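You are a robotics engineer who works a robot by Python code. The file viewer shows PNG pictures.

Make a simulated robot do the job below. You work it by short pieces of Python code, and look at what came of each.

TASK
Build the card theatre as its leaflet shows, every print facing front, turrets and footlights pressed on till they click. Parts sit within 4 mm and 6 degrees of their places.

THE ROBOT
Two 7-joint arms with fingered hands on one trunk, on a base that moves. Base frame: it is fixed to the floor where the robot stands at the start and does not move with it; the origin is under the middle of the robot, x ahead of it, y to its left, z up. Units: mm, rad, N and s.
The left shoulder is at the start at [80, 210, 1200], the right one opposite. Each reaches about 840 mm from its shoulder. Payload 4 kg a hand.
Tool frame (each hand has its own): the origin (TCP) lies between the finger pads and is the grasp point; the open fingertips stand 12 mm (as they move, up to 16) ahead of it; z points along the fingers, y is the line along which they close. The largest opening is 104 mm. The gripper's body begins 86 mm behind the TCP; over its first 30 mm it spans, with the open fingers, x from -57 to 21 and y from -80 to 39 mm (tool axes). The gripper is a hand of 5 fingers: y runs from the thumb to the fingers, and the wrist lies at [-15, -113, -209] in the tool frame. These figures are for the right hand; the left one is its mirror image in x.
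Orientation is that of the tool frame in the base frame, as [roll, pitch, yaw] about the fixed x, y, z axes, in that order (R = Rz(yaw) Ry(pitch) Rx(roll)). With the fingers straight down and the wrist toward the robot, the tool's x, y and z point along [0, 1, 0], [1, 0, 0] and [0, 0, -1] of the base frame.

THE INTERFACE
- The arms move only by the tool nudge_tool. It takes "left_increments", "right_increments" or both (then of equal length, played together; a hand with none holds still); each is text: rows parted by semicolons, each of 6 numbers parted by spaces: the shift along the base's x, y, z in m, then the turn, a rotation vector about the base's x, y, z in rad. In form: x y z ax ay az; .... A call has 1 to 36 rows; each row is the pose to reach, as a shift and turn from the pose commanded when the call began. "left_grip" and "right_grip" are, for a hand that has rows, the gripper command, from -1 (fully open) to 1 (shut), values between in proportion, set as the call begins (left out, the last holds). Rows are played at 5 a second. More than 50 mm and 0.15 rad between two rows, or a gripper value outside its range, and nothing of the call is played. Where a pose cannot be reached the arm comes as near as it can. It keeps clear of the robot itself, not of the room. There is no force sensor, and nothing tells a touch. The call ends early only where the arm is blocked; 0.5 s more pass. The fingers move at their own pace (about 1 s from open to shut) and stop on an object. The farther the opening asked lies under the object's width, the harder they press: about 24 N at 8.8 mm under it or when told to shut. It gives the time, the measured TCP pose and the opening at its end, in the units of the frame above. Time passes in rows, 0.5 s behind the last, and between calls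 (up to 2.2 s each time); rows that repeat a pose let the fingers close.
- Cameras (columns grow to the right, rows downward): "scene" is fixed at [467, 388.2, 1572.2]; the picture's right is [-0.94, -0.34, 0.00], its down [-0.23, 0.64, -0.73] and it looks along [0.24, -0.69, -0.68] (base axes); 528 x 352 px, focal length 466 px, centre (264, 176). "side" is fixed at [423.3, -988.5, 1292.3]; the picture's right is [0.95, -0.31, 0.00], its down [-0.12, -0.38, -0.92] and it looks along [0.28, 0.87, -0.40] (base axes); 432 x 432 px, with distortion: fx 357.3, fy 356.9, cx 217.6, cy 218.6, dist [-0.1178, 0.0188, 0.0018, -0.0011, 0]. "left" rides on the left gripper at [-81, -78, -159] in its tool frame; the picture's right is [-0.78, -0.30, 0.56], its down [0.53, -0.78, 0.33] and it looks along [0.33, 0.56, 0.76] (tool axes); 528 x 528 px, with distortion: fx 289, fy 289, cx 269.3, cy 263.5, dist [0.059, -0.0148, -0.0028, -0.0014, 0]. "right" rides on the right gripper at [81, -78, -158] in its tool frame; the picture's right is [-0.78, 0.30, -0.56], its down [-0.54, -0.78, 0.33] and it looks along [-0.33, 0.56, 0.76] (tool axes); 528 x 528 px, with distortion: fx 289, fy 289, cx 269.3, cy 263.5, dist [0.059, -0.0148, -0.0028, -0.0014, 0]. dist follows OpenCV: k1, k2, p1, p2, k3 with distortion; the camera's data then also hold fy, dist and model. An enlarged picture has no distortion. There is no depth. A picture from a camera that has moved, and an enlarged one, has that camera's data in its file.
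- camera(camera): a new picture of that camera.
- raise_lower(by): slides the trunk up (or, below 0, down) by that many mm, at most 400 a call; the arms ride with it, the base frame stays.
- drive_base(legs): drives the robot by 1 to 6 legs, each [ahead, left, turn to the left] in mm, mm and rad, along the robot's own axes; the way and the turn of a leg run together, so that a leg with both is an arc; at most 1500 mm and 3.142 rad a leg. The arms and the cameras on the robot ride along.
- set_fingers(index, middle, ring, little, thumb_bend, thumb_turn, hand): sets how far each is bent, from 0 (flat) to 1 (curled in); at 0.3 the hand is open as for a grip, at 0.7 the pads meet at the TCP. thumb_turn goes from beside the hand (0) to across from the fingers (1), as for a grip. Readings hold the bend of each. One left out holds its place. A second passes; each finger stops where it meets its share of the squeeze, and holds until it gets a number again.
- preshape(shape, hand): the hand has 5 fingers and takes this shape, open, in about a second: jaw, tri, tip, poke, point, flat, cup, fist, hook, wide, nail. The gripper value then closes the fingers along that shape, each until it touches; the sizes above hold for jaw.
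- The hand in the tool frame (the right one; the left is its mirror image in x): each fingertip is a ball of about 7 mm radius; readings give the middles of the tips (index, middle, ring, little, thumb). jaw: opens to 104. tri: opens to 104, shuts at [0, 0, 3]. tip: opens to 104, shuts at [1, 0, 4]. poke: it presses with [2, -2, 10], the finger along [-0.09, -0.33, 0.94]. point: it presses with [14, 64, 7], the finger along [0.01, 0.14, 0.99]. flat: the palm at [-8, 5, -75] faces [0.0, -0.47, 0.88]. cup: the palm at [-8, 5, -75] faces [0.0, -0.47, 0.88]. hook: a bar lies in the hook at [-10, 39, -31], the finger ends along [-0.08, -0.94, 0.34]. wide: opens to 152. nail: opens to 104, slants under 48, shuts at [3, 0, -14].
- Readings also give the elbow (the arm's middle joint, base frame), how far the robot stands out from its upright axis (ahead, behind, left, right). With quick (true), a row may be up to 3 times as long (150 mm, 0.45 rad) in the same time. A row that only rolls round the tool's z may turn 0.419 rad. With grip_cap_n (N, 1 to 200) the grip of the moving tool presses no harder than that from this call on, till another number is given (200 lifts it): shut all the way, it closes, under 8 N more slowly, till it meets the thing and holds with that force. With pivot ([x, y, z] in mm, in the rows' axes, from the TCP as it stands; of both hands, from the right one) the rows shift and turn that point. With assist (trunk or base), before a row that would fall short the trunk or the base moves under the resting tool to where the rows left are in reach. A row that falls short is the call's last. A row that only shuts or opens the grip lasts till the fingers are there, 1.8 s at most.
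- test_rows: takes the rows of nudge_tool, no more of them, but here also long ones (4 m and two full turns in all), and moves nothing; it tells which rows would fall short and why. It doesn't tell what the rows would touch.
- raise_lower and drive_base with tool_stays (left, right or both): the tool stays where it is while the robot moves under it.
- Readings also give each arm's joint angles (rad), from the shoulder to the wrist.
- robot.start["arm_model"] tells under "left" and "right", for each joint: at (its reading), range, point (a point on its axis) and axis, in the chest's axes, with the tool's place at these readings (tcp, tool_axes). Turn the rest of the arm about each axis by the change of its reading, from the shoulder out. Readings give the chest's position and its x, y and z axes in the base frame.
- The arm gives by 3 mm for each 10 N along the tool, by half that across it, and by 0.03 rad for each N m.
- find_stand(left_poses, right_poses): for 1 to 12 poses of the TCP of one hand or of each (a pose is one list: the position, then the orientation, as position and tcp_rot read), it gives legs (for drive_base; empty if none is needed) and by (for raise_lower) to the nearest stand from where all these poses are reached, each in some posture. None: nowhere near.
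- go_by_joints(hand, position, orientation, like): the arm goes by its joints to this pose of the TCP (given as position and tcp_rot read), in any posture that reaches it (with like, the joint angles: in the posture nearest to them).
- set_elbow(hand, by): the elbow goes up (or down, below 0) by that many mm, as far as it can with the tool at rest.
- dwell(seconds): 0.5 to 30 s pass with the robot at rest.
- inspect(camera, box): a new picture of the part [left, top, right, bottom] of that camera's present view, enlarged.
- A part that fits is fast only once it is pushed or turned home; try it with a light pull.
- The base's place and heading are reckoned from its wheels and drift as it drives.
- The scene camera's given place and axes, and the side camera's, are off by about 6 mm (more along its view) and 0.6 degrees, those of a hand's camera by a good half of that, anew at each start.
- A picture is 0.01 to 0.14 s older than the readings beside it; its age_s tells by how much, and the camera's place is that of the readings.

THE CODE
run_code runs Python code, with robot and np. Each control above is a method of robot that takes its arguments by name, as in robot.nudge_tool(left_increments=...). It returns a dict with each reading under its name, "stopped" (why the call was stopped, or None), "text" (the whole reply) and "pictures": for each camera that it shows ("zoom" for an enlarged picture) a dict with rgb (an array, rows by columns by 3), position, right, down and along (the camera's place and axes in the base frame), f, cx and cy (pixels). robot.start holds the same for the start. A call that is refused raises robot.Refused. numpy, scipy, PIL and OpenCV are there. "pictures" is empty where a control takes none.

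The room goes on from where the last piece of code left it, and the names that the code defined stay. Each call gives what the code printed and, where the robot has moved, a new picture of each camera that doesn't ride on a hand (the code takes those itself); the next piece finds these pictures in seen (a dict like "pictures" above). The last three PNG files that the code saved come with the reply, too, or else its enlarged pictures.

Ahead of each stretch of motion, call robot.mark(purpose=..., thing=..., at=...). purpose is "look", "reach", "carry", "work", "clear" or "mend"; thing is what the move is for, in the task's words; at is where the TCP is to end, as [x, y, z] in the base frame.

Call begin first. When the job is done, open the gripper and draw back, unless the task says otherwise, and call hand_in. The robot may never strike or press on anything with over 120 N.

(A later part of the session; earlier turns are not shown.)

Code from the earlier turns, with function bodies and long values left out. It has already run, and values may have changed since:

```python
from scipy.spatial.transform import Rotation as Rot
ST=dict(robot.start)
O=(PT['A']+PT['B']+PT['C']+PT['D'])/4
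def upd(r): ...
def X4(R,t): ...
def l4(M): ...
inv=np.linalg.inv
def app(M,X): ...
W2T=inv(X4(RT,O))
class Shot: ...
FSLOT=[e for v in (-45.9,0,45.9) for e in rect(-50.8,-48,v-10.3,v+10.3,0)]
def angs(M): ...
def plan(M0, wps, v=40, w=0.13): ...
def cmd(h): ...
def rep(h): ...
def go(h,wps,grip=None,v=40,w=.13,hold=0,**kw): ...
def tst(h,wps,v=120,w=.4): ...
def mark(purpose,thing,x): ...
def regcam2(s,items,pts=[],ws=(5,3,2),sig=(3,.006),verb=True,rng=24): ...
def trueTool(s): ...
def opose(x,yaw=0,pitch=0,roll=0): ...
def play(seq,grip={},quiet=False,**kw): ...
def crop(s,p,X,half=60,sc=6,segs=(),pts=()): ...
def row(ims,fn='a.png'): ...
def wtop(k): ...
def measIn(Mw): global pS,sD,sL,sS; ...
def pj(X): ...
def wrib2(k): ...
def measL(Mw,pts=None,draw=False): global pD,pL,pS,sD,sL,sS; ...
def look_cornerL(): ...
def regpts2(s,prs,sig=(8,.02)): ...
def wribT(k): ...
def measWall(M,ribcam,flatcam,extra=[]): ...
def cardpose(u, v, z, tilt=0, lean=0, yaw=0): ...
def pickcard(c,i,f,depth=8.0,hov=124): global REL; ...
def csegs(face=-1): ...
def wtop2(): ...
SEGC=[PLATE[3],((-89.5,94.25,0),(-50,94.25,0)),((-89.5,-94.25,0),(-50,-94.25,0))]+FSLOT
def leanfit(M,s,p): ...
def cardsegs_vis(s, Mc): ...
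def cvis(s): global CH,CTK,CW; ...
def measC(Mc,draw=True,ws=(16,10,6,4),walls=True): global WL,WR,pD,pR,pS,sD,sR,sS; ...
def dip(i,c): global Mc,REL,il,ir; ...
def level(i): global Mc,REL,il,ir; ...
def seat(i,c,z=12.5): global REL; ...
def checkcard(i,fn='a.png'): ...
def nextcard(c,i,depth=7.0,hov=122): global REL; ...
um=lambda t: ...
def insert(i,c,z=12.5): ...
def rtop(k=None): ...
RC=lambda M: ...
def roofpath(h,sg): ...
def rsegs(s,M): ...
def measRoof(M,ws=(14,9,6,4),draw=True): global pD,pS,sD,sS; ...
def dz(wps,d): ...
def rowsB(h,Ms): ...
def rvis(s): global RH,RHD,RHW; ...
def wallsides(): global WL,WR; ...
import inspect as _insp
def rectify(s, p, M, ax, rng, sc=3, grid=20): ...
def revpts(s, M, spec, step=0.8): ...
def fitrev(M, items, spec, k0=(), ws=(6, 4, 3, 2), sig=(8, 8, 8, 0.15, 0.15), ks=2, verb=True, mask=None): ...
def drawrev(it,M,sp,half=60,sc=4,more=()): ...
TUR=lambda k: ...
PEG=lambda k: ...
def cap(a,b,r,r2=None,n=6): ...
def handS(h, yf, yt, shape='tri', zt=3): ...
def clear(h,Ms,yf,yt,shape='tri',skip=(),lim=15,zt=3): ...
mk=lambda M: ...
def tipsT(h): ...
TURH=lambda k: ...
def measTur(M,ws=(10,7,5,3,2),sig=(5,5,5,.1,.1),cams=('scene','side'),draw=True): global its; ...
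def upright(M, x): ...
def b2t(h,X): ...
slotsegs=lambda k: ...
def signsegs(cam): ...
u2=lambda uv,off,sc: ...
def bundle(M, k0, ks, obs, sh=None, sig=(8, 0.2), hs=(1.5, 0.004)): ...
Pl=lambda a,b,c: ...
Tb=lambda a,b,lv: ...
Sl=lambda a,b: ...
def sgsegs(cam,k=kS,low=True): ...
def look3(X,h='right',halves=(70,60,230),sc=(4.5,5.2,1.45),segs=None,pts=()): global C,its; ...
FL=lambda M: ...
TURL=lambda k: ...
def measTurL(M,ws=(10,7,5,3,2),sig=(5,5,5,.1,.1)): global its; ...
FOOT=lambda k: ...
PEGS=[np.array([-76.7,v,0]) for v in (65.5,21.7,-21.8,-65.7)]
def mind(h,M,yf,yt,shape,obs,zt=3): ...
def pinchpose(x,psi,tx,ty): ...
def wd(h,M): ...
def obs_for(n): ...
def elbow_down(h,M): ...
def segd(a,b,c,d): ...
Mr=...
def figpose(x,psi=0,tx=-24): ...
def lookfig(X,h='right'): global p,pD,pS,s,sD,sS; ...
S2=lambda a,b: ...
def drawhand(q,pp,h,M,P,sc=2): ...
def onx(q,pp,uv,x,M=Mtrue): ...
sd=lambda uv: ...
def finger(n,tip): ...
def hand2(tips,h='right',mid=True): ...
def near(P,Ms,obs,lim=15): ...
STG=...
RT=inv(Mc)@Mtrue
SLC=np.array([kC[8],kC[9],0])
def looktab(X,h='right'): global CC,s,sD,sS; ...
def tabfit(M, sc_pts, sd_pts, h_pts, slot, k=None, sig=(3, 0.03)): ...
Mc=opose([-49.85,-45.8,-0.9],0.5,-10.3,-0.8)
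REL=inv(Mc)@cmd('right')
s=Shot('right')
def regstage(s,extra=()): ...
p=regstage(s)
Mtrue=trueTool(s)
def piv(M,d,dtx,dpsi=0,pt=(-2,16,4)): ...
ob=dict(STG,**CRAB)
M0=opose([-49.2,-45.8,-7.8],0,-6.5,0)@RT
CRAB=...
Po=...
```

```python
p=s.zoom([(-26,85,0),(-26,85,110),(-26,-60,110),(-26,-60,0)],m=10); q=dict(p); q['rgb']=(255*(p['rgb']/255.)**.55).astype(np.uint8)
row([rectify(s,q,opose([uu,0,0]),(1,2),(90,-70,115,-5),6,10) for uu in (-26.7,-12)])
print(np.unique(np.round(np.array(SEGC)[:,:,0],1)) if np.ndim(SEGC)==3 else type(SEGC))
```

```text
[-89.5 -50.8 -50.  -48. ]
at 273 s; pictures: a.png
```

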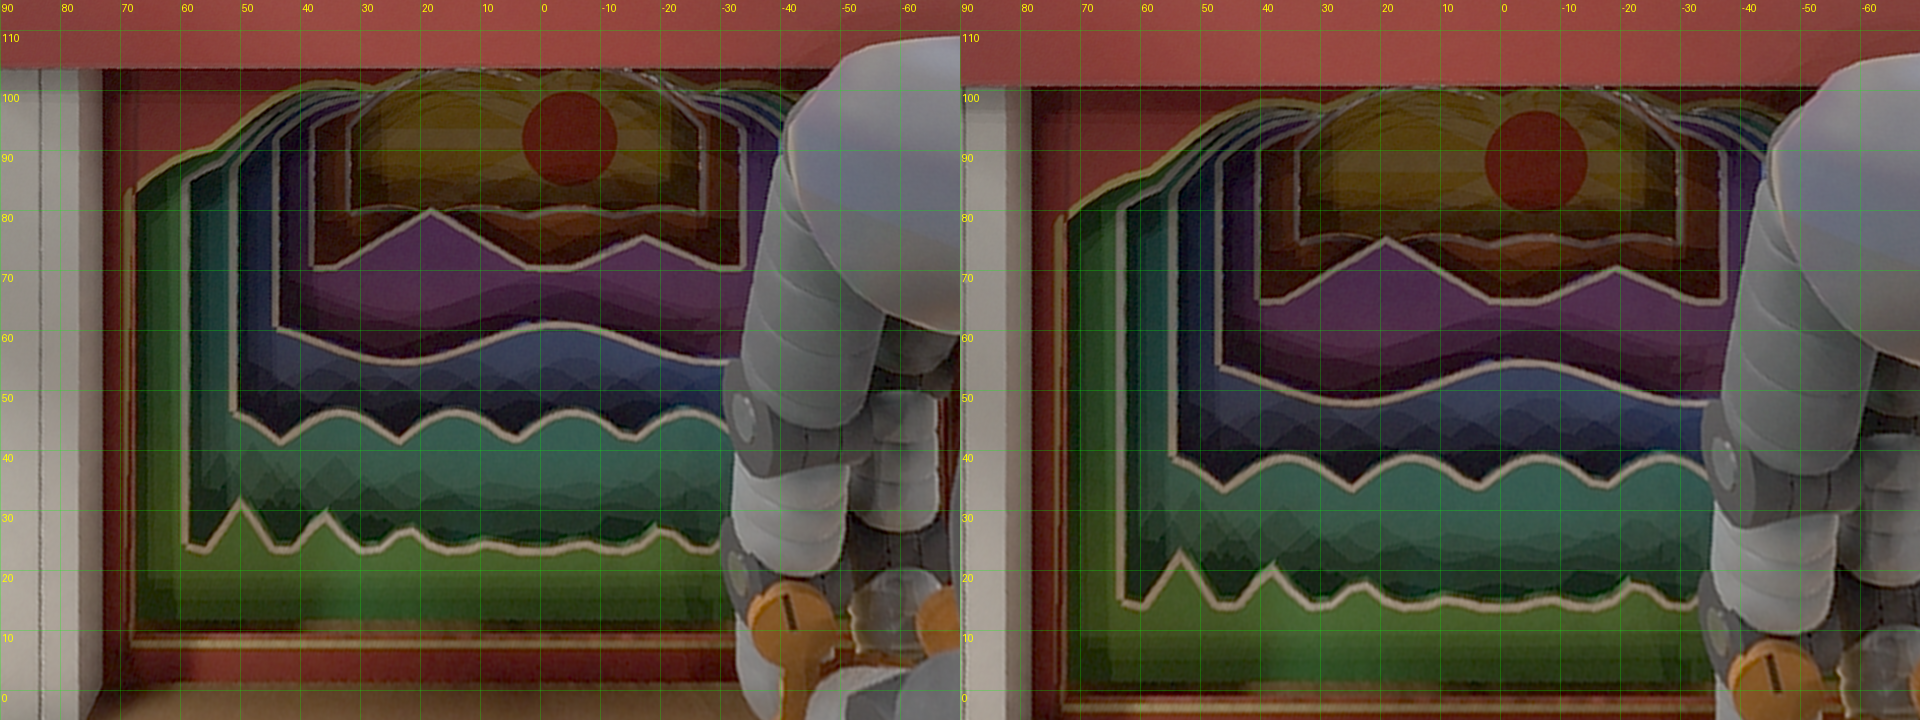

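```python
mark('clear','crab figure',[-115,-25,55])
r=upd(robot.set_fingers(index=0.55,middle=0.55,thumb_bend=0.72,hand='right')); print(np.array(ST['right_fingertips'])[[0,1,4]])
looktab(SLC+[0,0,12]); _=measRoof(Mr,ws=(6,4),draw=False)
for k in ('redtop','green'): STG.pop(k,None); ob.pop(k,None)
STG.update({'redtop':((-26.8,-80,98),(-24.4,80,110)),'redtR':((-26.8,-80,87),(-24.4,-50,110)),'redtL':((-26.8,50,87),(-24.4,80,110)),'green':((-13,-80,0),(-10,80,24)),'greenR':((-13,-80,0),(-10,-62,110)),'greenL':((-13,62,0),(-10,80,110))}); ob.update(STG)
Po=hand2(ST['right_fingertips'])
Wf=lambda M0:[piv(M0,(0,12,2),-3,-3),piv(M0,(-1,30,6),-6,-6),piv(M0,(-6,40,10),-7,-8),piv(M0,(-30,42,22),-8,-8),piv(M0,(-52,22,42),-8,-9)]
print(near(Po,plan(M0,Wf(M0),4,.03),ob,8))
```

```text
Traceback (most recent call last):
  File "code22", line 62, in mark
    robot.mark(purpose=purpose,thing=thing,at=[round(float(a),1) for a in T2B('left',pose(x))[:3,3]])
                                                                                     ~~~~^^^
  File "code22", line 7, in pose
    def pose(x,psi=0,tx=0,ty=0): return X4(oriT(psi,tx,ty),np.array(x,float))
                                           ~~~~^^^^^^^^^^^
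  File "code22", line 2, in oriT
    def oriT(psi=0,tx=0,ty=0): return RT.T@ori(psi,tx,ty)
                                           ~~~^^^^^^^^^^^
  File "code14", line 5, in ori
    return RT@Rot.from_euler('z',psi,degrees=True).as_matrix()@R0T@Rot.from_euler('XY',[tx,ty],degrees=True).as_matrix()
           ~~^~~~~~~~~~~~~~~~~~~~~~~~~~~~~~~~~~~~~~~~~~~~~~~~~
ValueError: matmul: Input operand 1 has a mismatch in its core dimension 0, with gufunc signature (n?,k),(k,m?)->(n?,m?) (size 3 is different from 4)
at 273 s; pictures: none, as the robot has not moved
```

```python
import types
CIT=RT.copy()
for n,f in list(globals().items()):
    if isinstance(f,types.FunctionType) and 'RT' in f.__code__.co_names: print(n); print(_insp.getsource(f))
print(W2T.round(4))
```

```text
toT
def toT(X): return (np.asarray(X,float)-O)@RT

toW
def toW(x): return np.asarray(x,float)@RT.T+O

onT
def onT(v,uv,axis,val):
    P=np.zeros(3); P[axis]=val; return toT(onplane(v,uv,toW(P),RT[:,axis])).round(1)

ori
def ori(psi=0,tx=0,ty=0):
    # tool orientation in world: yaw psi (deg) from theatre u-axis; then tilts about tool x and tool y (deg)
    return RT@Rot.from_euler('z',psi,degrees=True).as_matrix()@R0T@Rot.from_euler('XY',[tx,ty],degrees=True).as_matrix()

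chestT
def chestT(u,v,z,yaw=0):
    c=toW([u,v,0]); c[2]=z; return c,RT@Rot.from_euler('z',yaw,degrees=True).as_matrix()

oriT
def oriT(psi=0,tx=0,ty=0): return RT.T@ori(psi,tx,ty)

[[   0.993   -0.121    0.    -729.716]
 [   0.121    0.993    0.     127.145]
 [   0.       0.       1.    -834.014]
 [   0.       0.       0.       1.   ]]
at 273 s; pictures: none, as the robot has not moved
```

```python
RT=W2T[:3,:3].T.copy(); print(O, -RT@W2T[:3,3])
mark('clear','crab figure',[-115,-25,55])
r=upd(robot.set_fingers(index=0.55,middle=0.55,thumb_bend=0.72,hand='right')); print(np.array(ST['right_fingertips'])[[0,1,4]])
looktab(SLC+[0,0,12]); _=measRoof(Mr,ws=(6,4),draw=False)
for k in ('redtop','green'): STG.pop(k,None); ob.pop(k,None)
STG.update({'redtop':((-26.8,-80,98),(-24.4,80,110)),'redtR':((-26.8,-80,87),(-24.4,-50,110)),'redtL':((-26.8,50,87),(-24.4,80,110)),'green':((-13,-80,0),(-10,80,24)),'greenR':((-13,-80,0),(-10,-62,110)),'greenL':((-13,62,0),(-10,80,110))}); ob.update(STG)
Po=hand2(ST['right_fingertips'])
Wf=lambda M0:[piv(M0,(0,12,2),-3,-3),piv(M0,(-1,30,6),-6,-6),piv(M0,(-6,40,10),-7,-8),piv(M0,(-30,42,22),-8,-8),piv(M0,(-52,22,42),-8,-9)]
print(near(Po,plan(M0,Wf(M0),4,.03),ob,8))
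```

```text
[ 708.999 -214.41   834.014] [ 708.999 -214.41   834.014]
[[  7.1  25.1   6.1]
 [-11.6  17.5   2.5]
 [  0.2  -2.5   1.8]]
fit ['scene 314/361', 'side 331/359'] [] pos [ 22.74   0.19 131.13] zyx [0.07 0.16 0.05]
{('fingers', 'roof'): (2.8, 0), ('fingers', 'cbody'): (-4.2, 3), ('fingers', 'clawL'): (-5.9, 6), ('fingers', 'clawR'): (-4.3, 0), ('fingers', 'redtR'): (5.3, 0), ('curled', 'roof'): (6.4, 0), ('curled', 'wallR'): (4.6, 0), ('thumb', 'cbody'): (4.8, 2), ('thumb', 'clawL'): (4.4, 4), ('thumb', 'clawR'): (7.9, 0), ('thumb', 'peg2'): (7.9, 4)}
at 274 s; pictures: scene, side, a.png
```

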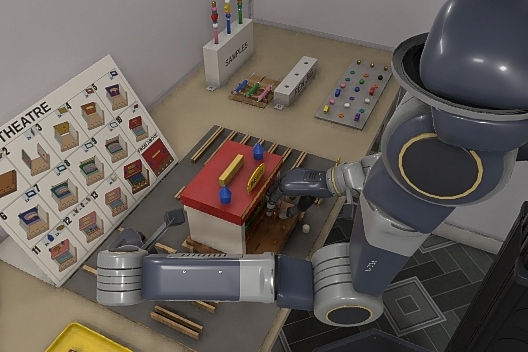

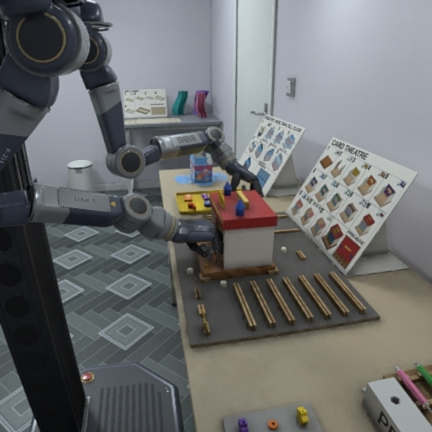

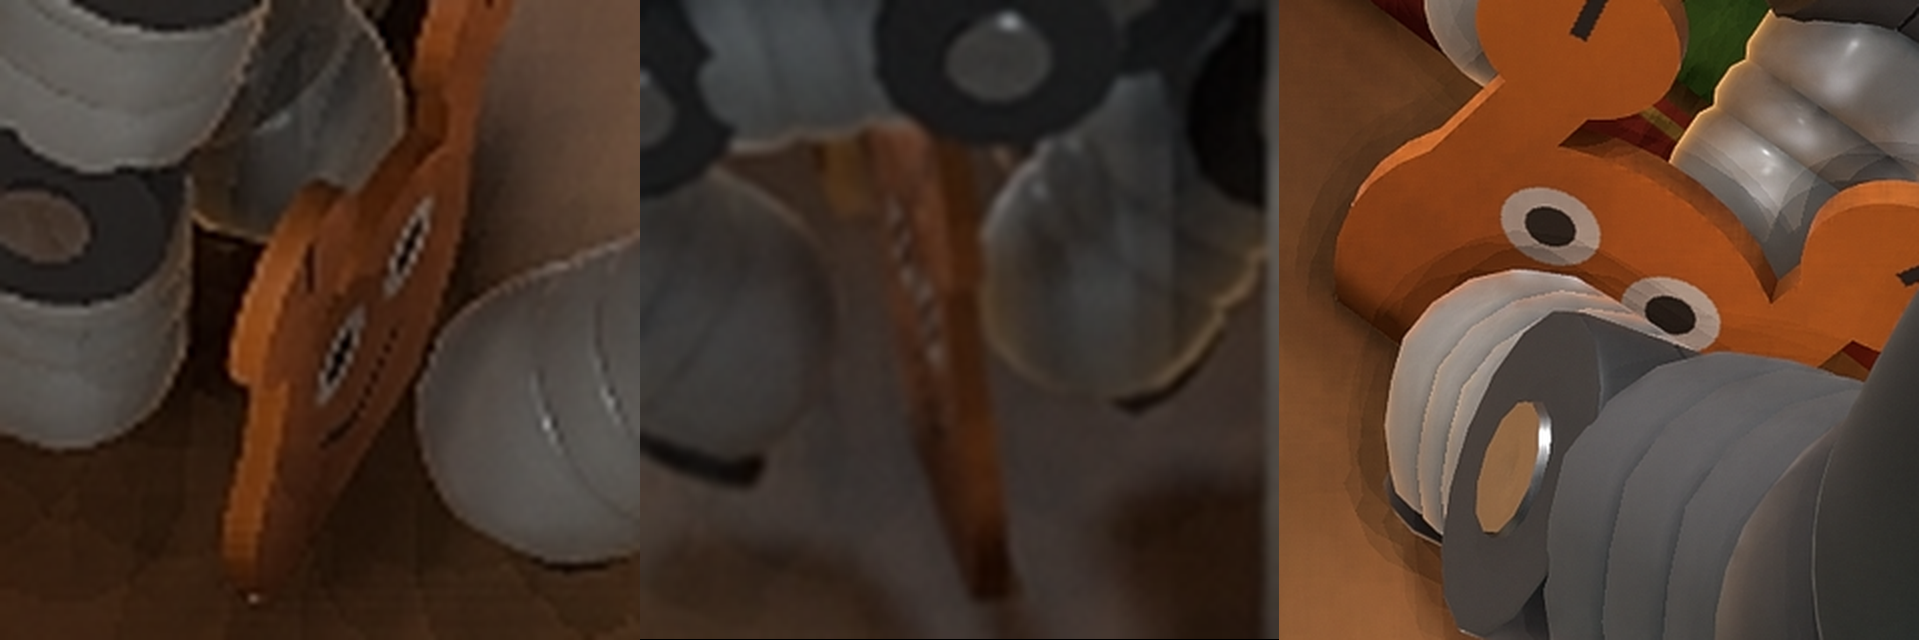

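```python
print(ST['right_bend'],ST['stopped']); print(ST['text'] if 'text' in ST else ''); print(r['text'][:600])
X=np.array([-30,-55,60.]); sS=Shot('scene'); s=Shot('right'); sD=Shot('side')
def bright(p,g=.6): q=dict(p); q['rgb']=(255*(p['rgb']/255.)**g).astype(np.uint8); return q
row([crop(sS,bright(sS.zoom([X])),X,170,2.8)[0],s.draw(bright(s.zoom([X+[0,0,50],X-[0,0,50]],m=15)),[],None,1.8)],'a.png')
```

```text
[0.54, 0.63, 0.95, 0.96, 0.74, 1.0] None
clock: 0.0
left_position: [426.3, -34.0, 1109.1]
left_tcp_rot: [-3.139, 0.0, 1.571]
left_finger_gap: 103.7
left_shape: jaw
left_bend: [0.3, 0.3, 0.3, 0.3, 0.3, 0.97]
left_fingertips: [[-5.8, 58.1, 3.1], [11.3, 59.4, 4.0], [28.5, 59.6, 1.0], [43.0, 57.0, -19.1], [0.5, -58.0, 1.3]]
left_joint angles: [-1.134, 1.098, 0.436, 1.787, -0.969, -2.012, 0.021]
left_elbow: [180.3, -31.4, 1047.2]
right_position: [359.5, -445.4, 1131.5]
right_tcp_rot: [-3.139, -0.002, 1.569]
right_finger_gap: 103.7
right_shape: jaw
right_bend: [0.3, 0.3, 0.3, 0.3, 0.3, 0.97]
right_fingertips: [[6.1, 59.2, 3.5], [-10.9, 58.5, 4.5], [-28.5, 58.9, 0.4], [-43.2, 57.2, -19.0], [-0.1, -58.9, 1.3]]
right_joint angles: [1.428, 1.197, -0.501, 1.85, 1.274, -2.012, 0.016]
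right_elbow: [109.0, -479.4, 1072.4]
trunk travel left (down, up): [-575.0, 265.0]
robot x, y, heading: [4.3, -1.1, -0.0]
stands out: [503.0, 270.0, 295.0, 549.0]
chest position: [3.0, -2.1, 1198.4]
chest axes: [[1.0, 0.0, -0.0018], [0.0, 1.0, 0.002], [0.0018, -0.002, 1.0]]
clock: 274.3
left_position: [826.7, -41.4, 880.2]
left_tcp_rot: [3.1, 0.454, 1.089]
left_finger_gap: 31.5
left_shape: tri
left_bend: [0.57, 0.58, 0.95, 0.96, 0.58, 1.0]
left_fingertips: [[-9.1, 23.5, 3.9], [7.6, 22.7, 4.2], [24.3, -6.8, -54.7], [36.2, -9.2, -62.1], [0.9, -24.6, 2.6]]
left_joint angles: [-0.054, 0.284, 0.508, 1.325, 0.644, -1.375, -0.716]
left_elbow: [480.0, 11.4, 1036.9]
right_position: [651.5, -254.9, 847.1]
right_tcp_rot: [2.761, -0.044, 1.619]
right_finger_gap: 13.6
right_shape: fingers
right_bend: [0.54, 0.63, 0.95, 0.96, 0.74, 1.0]
right_fingertips: [[7.1, 25.1, 6.1], [-1
at 274 s; pictures: a.png
```

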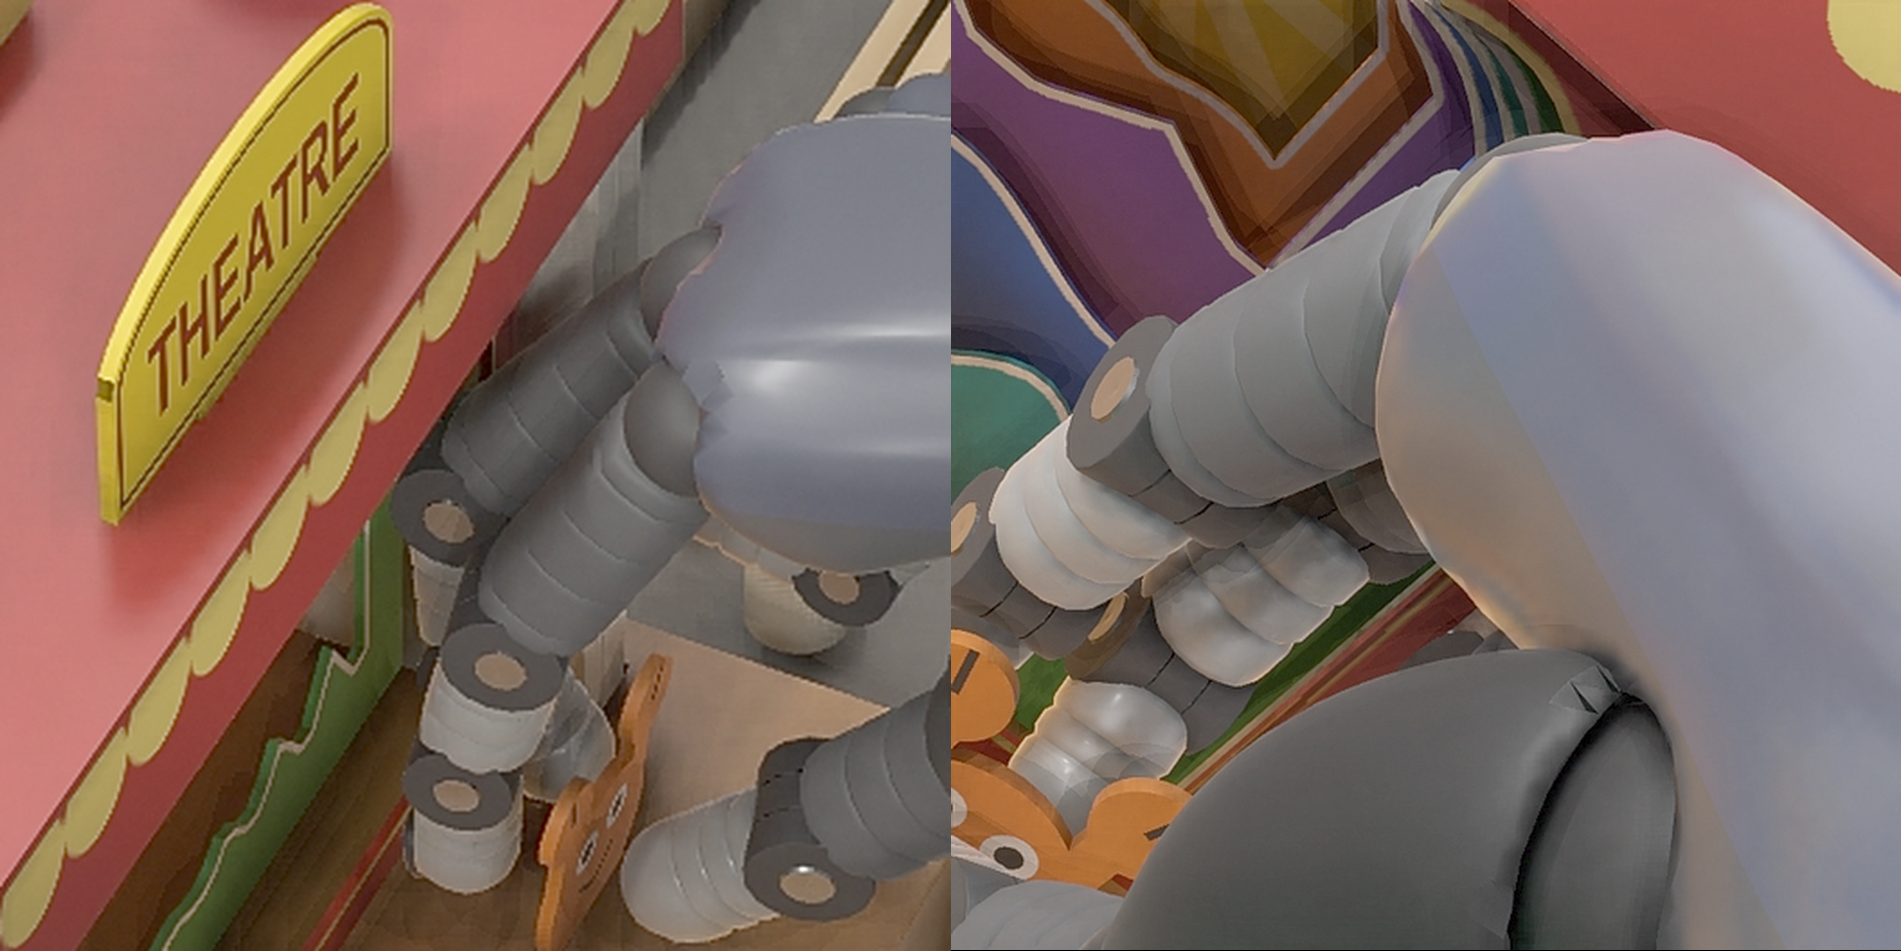

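```python
r=robot.camera(camera='right'); print({k:r[k] for k in r if k in ('clock','right_bend','right_fingertips','right_finger_gap')})
_=measRoof(Mr,ws=(6,4),draw=False)
for n,uv in (('mid PIP',(449,521)),('idx PIP',(500,671)),('idx DIP',(459,797))):
    q=crop(sS,sS.zoom([X]),X,170,2.8)[1]; print(n,[sS.on(q,uv,1,v,2.8).round(1) for v in ((-44,-46,-48) if n[0]=='m' else (-26,-28,-30))])
```

```text
{}
fit ['scene 316/361', 'side 330/359'] [] pos [ 22.75   0.19 131.13] zyx [0.07 0.16 0.05]
mid PIP [array([-31.3, -44. ,  62.9]), array([-30.4, -46. ,  60.7]), array([-29.4, -48. ,  58.5])]
idx PIP [array([-46.8, -26. ,  60. ]), array([-45.8, -28. ,  57.7]), array([-44.9, -30. ,  55.5])]
idx DIP [array([-41.4, -26. ,  35.1]), array([-40.5, -28. ,  32.7]), array([-39.6, -30. ,  30.3])]
at 274 s; pictures: 1121_zoom.png, 1122_zoom.png, 1123_zoom.png
```

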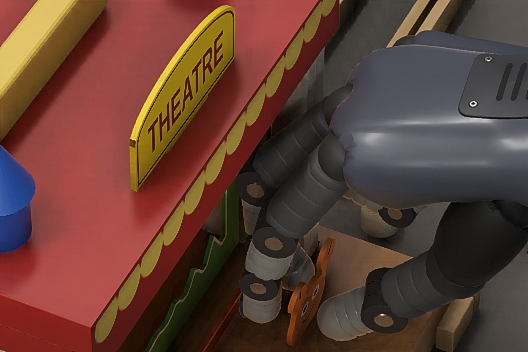

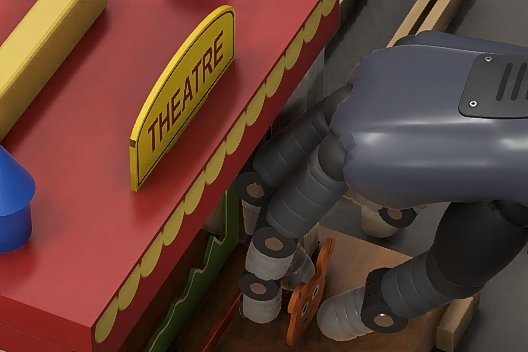

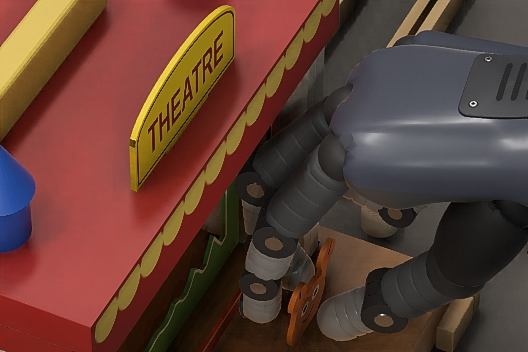

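```python
C0=cmd('right'); go('right',[piv(C0,(0.3,6,1),-1.5,-2)],v=3,hold=1)
print(ST['right_bend'],np.array(ST['right_fingertips'])[[0,1,4]]); looktab(SLC+[0,0,12]); _=measRoof(Mr,ws=(6,4),draw=False)
```

```text
right t 275.8 at [-60.3 -38.4  18.8] [  6.9 -23.1   2.3] read-cmd [-0.4 -1.   1.1] [-0.17  0.19  0.23] gap 17.5 q [ 0.14 -0.59 -0.51  1.7  -1.28 -0.26  1.14]
[0.54, 0.54, 0.95, 0.96, 0.72, 1.0] [[  6.   28.2   3.9]
 [-12.4  27.2   3.7]
 [  0.4  -3.7   1.3]]
fit ['scene 305/362', 'side 334/360'] [] pos [ 22.93   0.79 131.14] zyx [0.14 0.14 0.04]
at 276 s; pictures: scene, side, a.png
```

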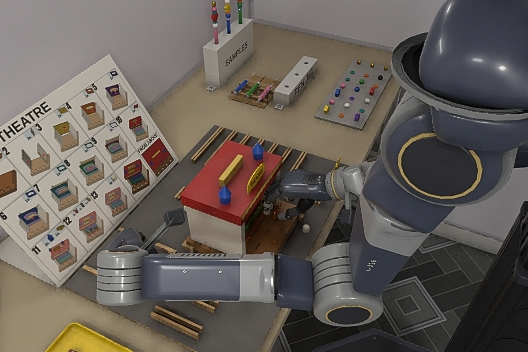

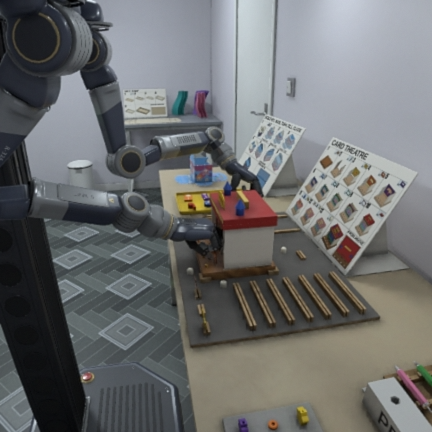

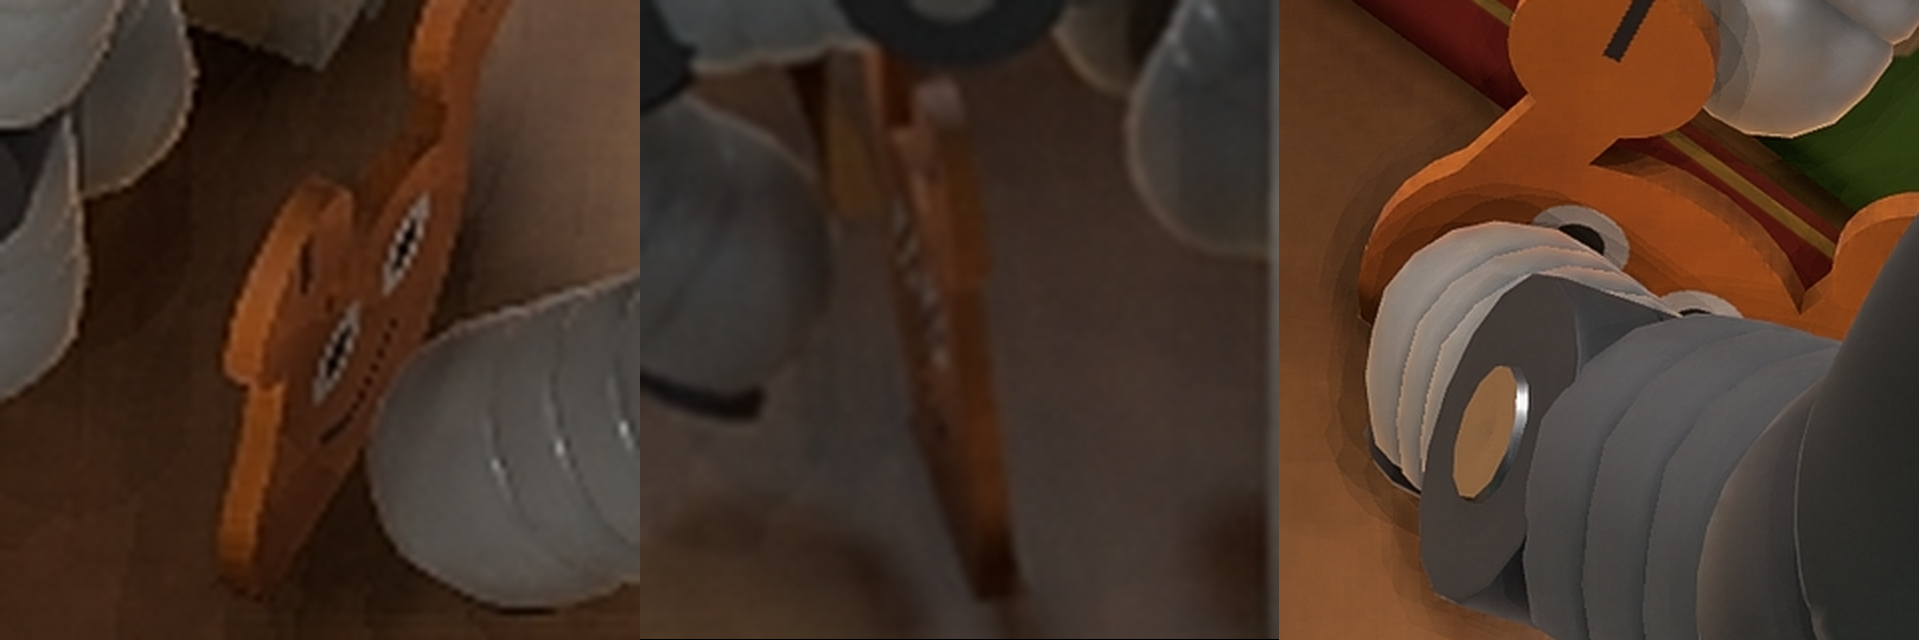

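```python
BR=np.array([-113.3,-149.3,19.5]); PT=np.array([5,11,0.5])
W=[(piv(C0,(-1,30,5),-6,-6),10),(piv(C0,(-6,41,10),-7,-8),10),(piv(C0,(-30,42,24),-8,-8),20),(piv(C0,(-55,15,46),-9,-9),28),(figpose([-116,-110,66],0,-31),30),(figpose(BR+[-1,0,32],0,-32),25)]
Ms=plan(cmd('right'),W,30,.1); D0=M0[:3,3]-C0[:3,3]; Po=hand2(ST['right_fingertips']); ob['bearst']=((-116,-162,-20),(-111,-136,28))
print(near(Po,[X4(M[:3,:3],M[:3,3]+D0) for M in Ms],ob,9))
if tst('right',W,30,.1):
    play({'right':Ms[:8]},quiet=True); mark('reach','bear figure',BR); play({'right':Ms[8:]})
    r=upd(robot.set_fingers(index=0.54,middle=0.95,thumb_bend=0.72,thumb_turn=0.96,hand='right')); print(ST['right_bend'],np.array(ST['right_fingertips'])); rep('right')
    lookfig(BR+[0,0,8]); _=measRoof(Mr,ws=(6,4),draw=False)
```

```text
{('fingers', 'roof'): (4.2, 0), ('fingers', 'cbody'): (5.4, 1), ('fingers', 'clawL'): (3.0, 2), ('fingers', 'clawR'): (7.6, 0), ('fingers', 'redtR'): (4.3, 0), ('thumb', 'cbody'): (5.9, 0), ('thumb', 'clawL'): (5.7, 0), ('thumb', 'peg2'): (7.1, 1)}
13 every row is in reach
right t 279.5 at [-124.8 -155.4   46.5] [  0.1 -31.9   0. ] read-cmd [-0.9 -1.1  0.4] [0.01 0.07 0.14] gap 16.0 q [-0.41 -0.87 -0.14  1.82 -2.02 -0.56  2.17]
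[0.54, 0.71, 0.95, 0.96, 0.73, 1.0] [[  6.9  27.3   4.1]
 [-10.8  10.2  -1.6]
 [-24.8  -7.6 -55.9]
 [-35.7  -8.2 -61.7]
 [  4.9  -4.8   2.6]]
right t 280.7 at [-124.7 -155.2   46.5] [  0.1 -31.9   0. ] read-cmd [-0.8 -0.9  0.4] [0.01 0.07 0.14] gap 17.1 q [-0.4  -0.87 -0.14  1.82 -2.02 -0.56  2.16]
fit ['scene 290/361', 'side 335/360'] [] pos [ 22.92   0.79 131.13] zyx [0.14 0.11 0.03]
at 281 s; pictures: scene, side, a.png
```

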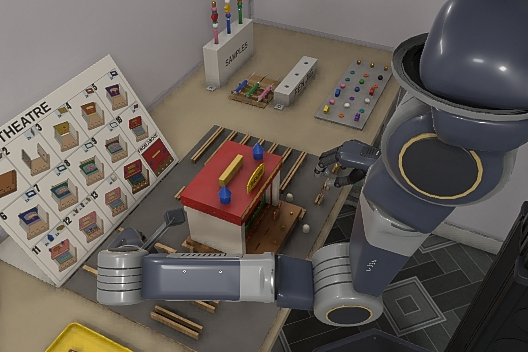

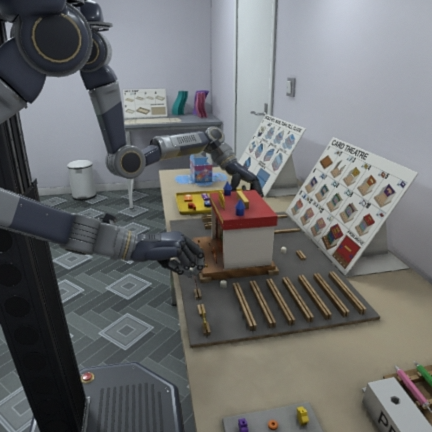

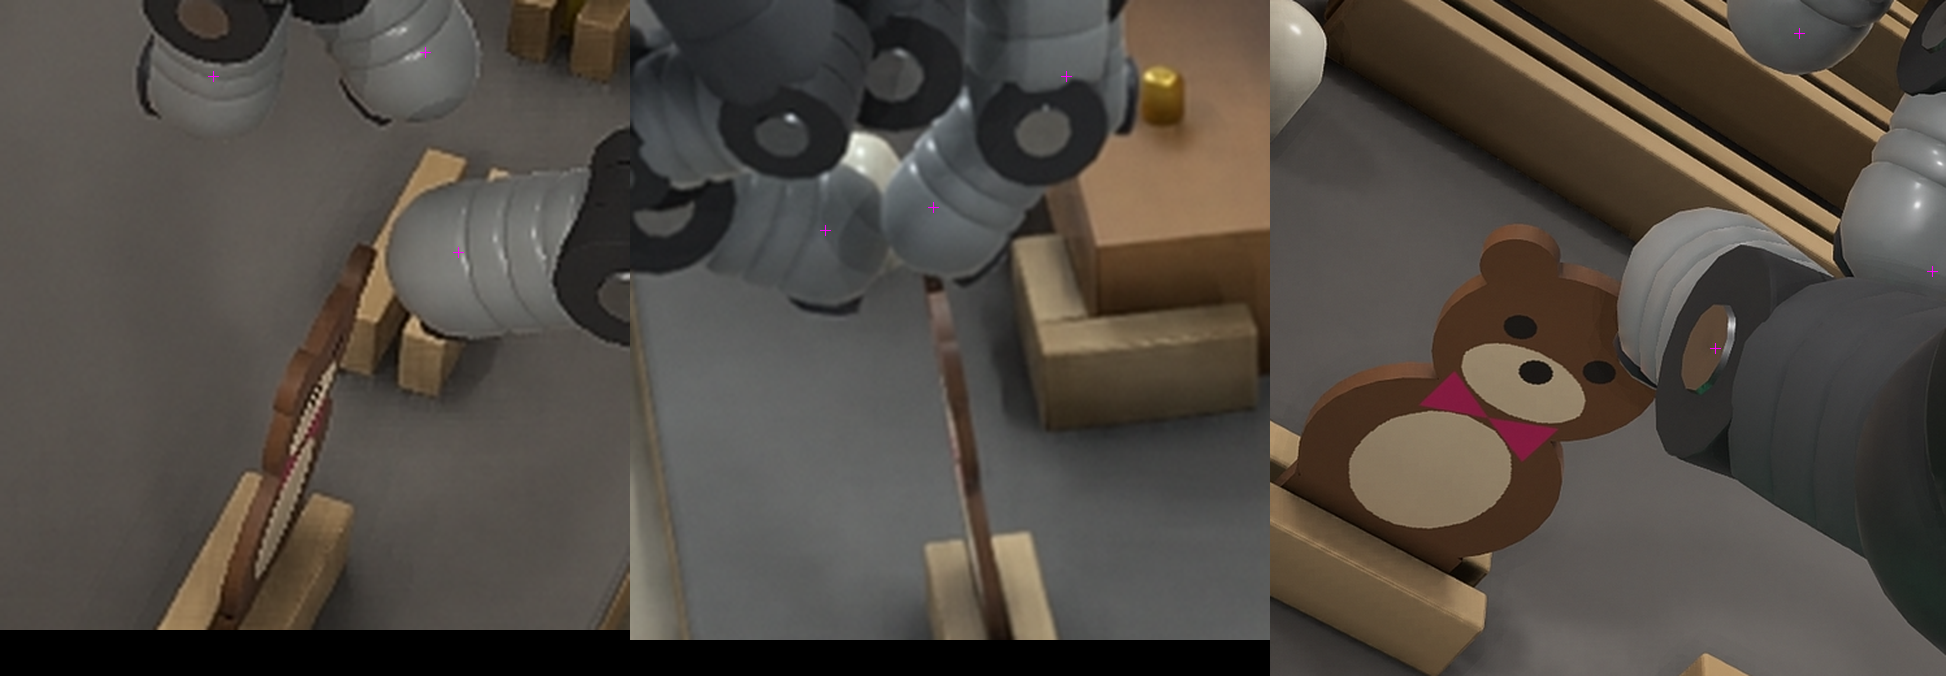

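```python
lookfig(BR+[0,0,25])
s2=Shot('right'); X=np.array([-49.4,-45.9,15]); p2=s2.zoom([X],mn=110); sS=Shot('scene'); sD=Shot('side')
row([crop(sS,sS.zoom([X]),X,90,3.5)[0],crop(sD,sD.zoom([X]),X,90,3.5)[0],rectify(s2,p2,opose([-50.5,0,0]),(1,2),(-15,-80,50,-10),10,10)],'b.png')
```

```text
at 281 s; pictures: a.png, b.png
```

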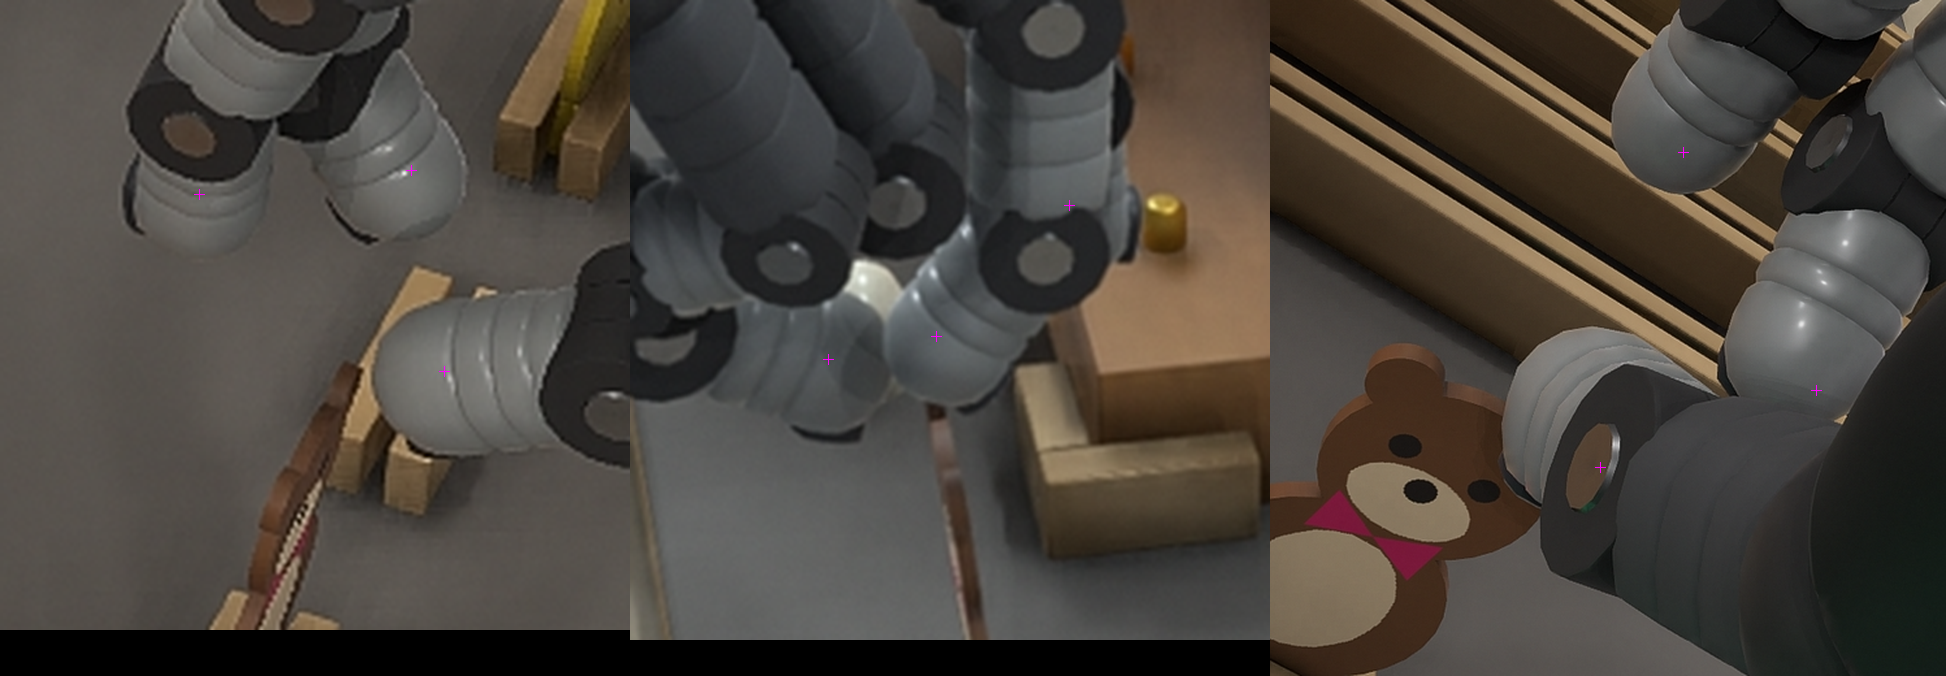

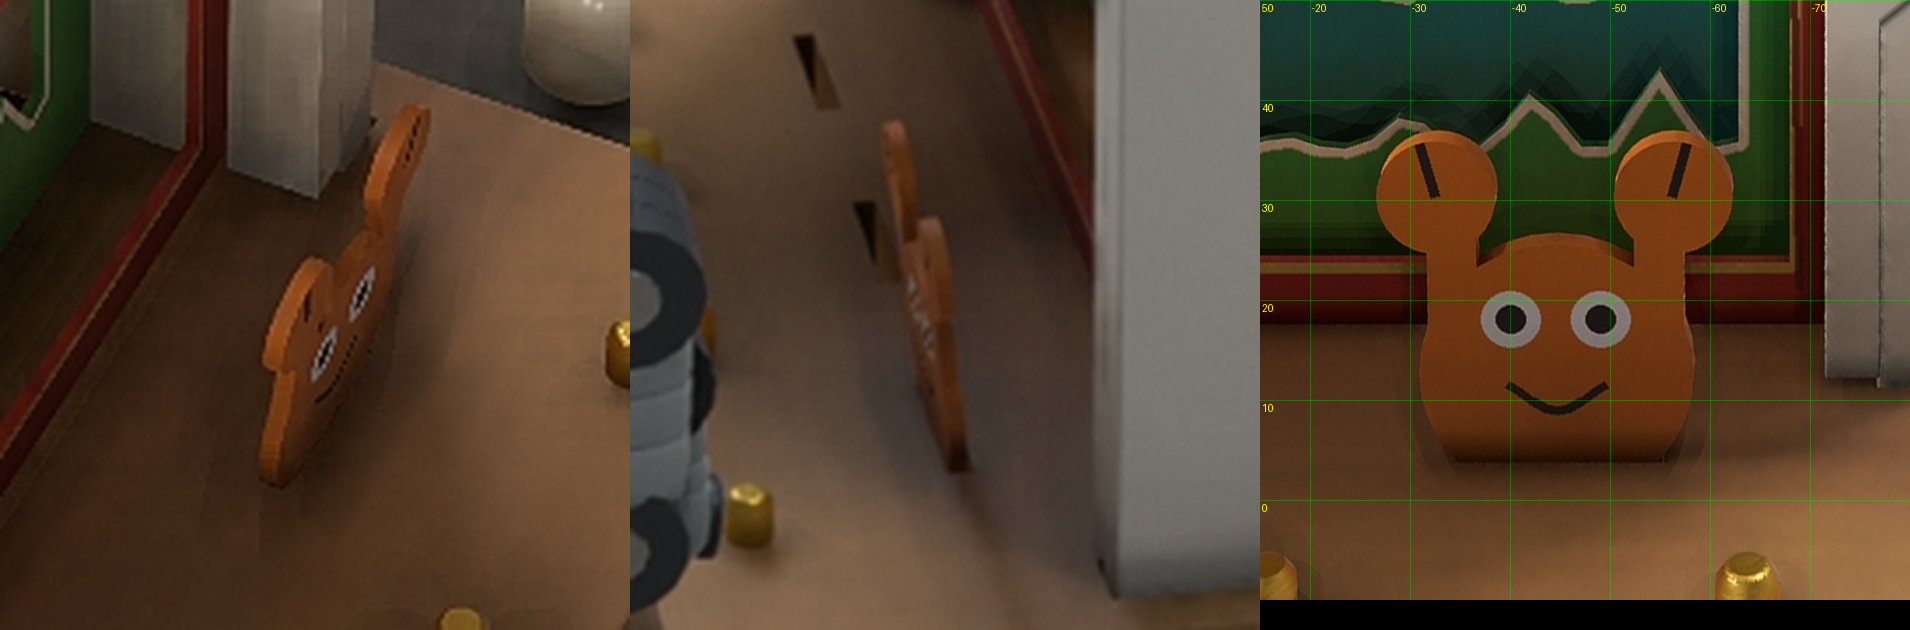

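```python
r=upd(robot.set_fingers(middle=0.95,hand='right')); print(ST['clock'],ST['right_bend'],np.array(ST['right_fingertips'])); print([l for l in r['text'].split('\n') if l.split(':')[0] not in robot.start])
lookfig(BR+[0,0,25])
```

```text
282.0 [0.54, 0.8, 0.95, 0.96, 0.74, 1.0] [[  5.5  27.8   4.4]
 [-11.1  -8.5 -16.6]
 [-24.8  -7.6 -55.9]
 [-35.7  -8.2 -61.7]
 [  4.9  -4.8   2.6]]
[]
at 282 s; pictures: scene, side, a.png
```

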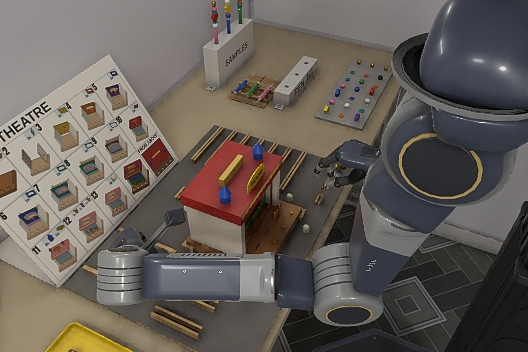

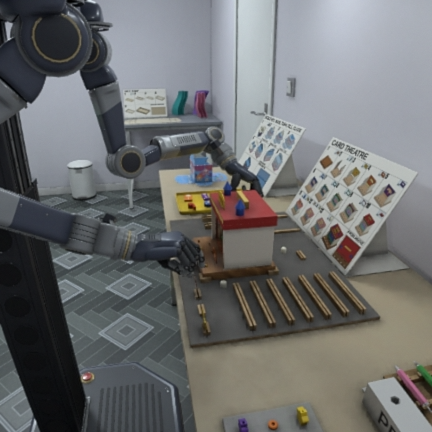

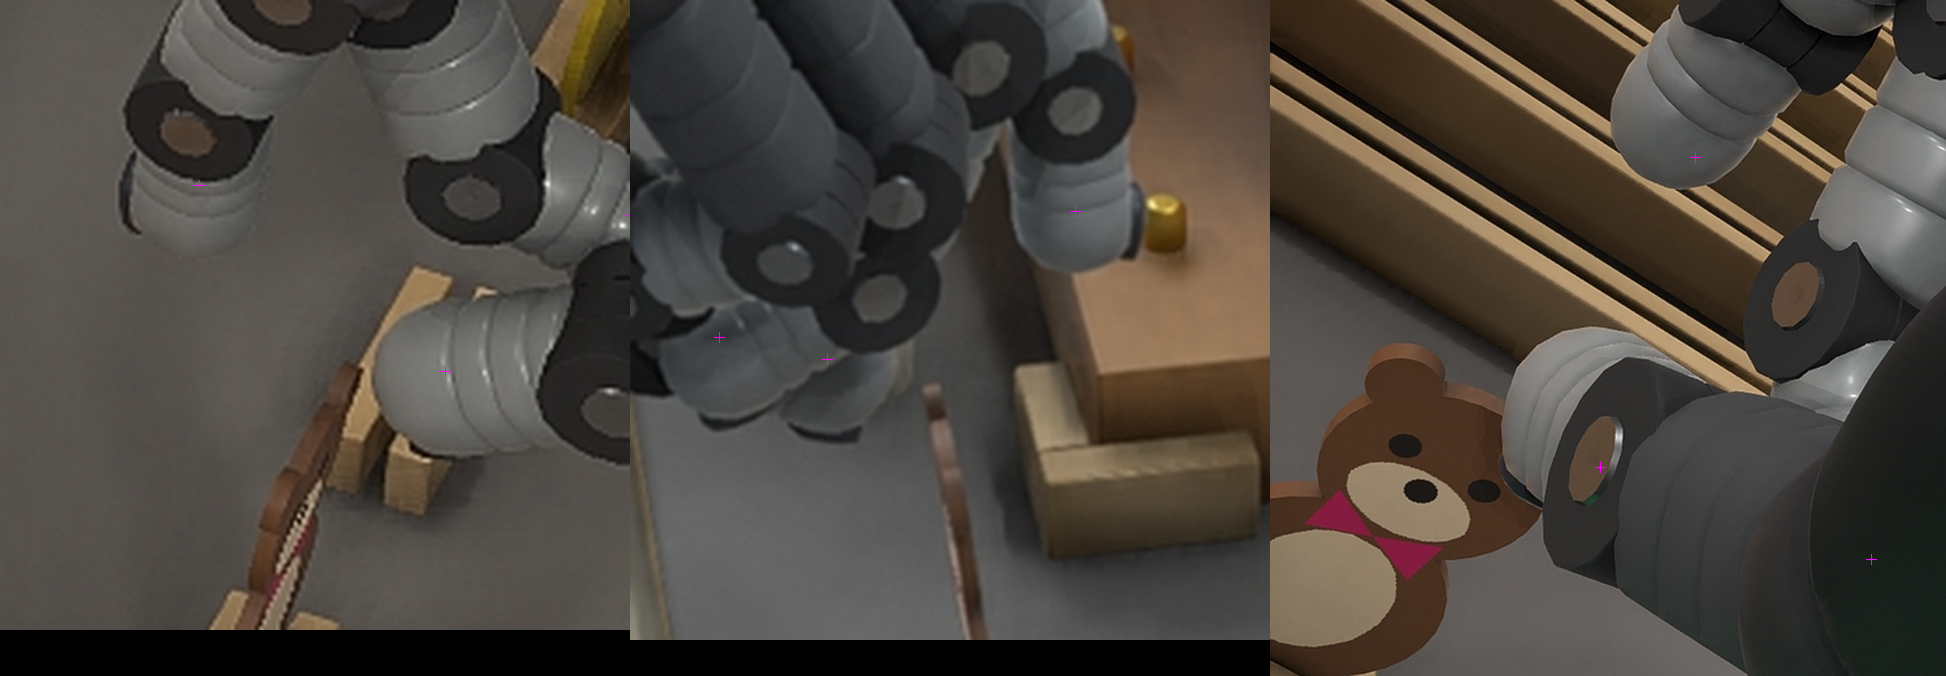

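```python
PT=np.array([6.7,10.6,2.0]); BR=np.array([-112.3,-149.6,22.]); OFF=np.array([0.7,0.5,0.3])
go('right',[figpose(BR+OFF+[-1,0,13],0,-31)],v=4,hold=1,grip_cap_n=14)
print(ST['right_bend'],np.array(ST['right_fingertips'])); lookfig(BR+[0,0,5])
```

```text
right t 283.7 at [-122.8 -154.6   31.4] [ -0.1 -30.7   0. ] read-cmd [-0.1  1.2 -0.1] [ 0.01  0.27 -0.09] gap 17.6 q [-0.39 -0.85 -0.13  1.78 -2.03 -0.53  2.18]
[0.54, 0.89, 0.95, 0.96, 0.74, 0.99] [[  5.5  27.8   4.4]
 [-10.2 -17.1 -37.1]
 [-24.8  -7.6 -55.9]
 [-35.7  -8.2 -61.7]
 [  4.   -4.6   3.6]]
at 284 s; pictures: scene, side, a.png
```

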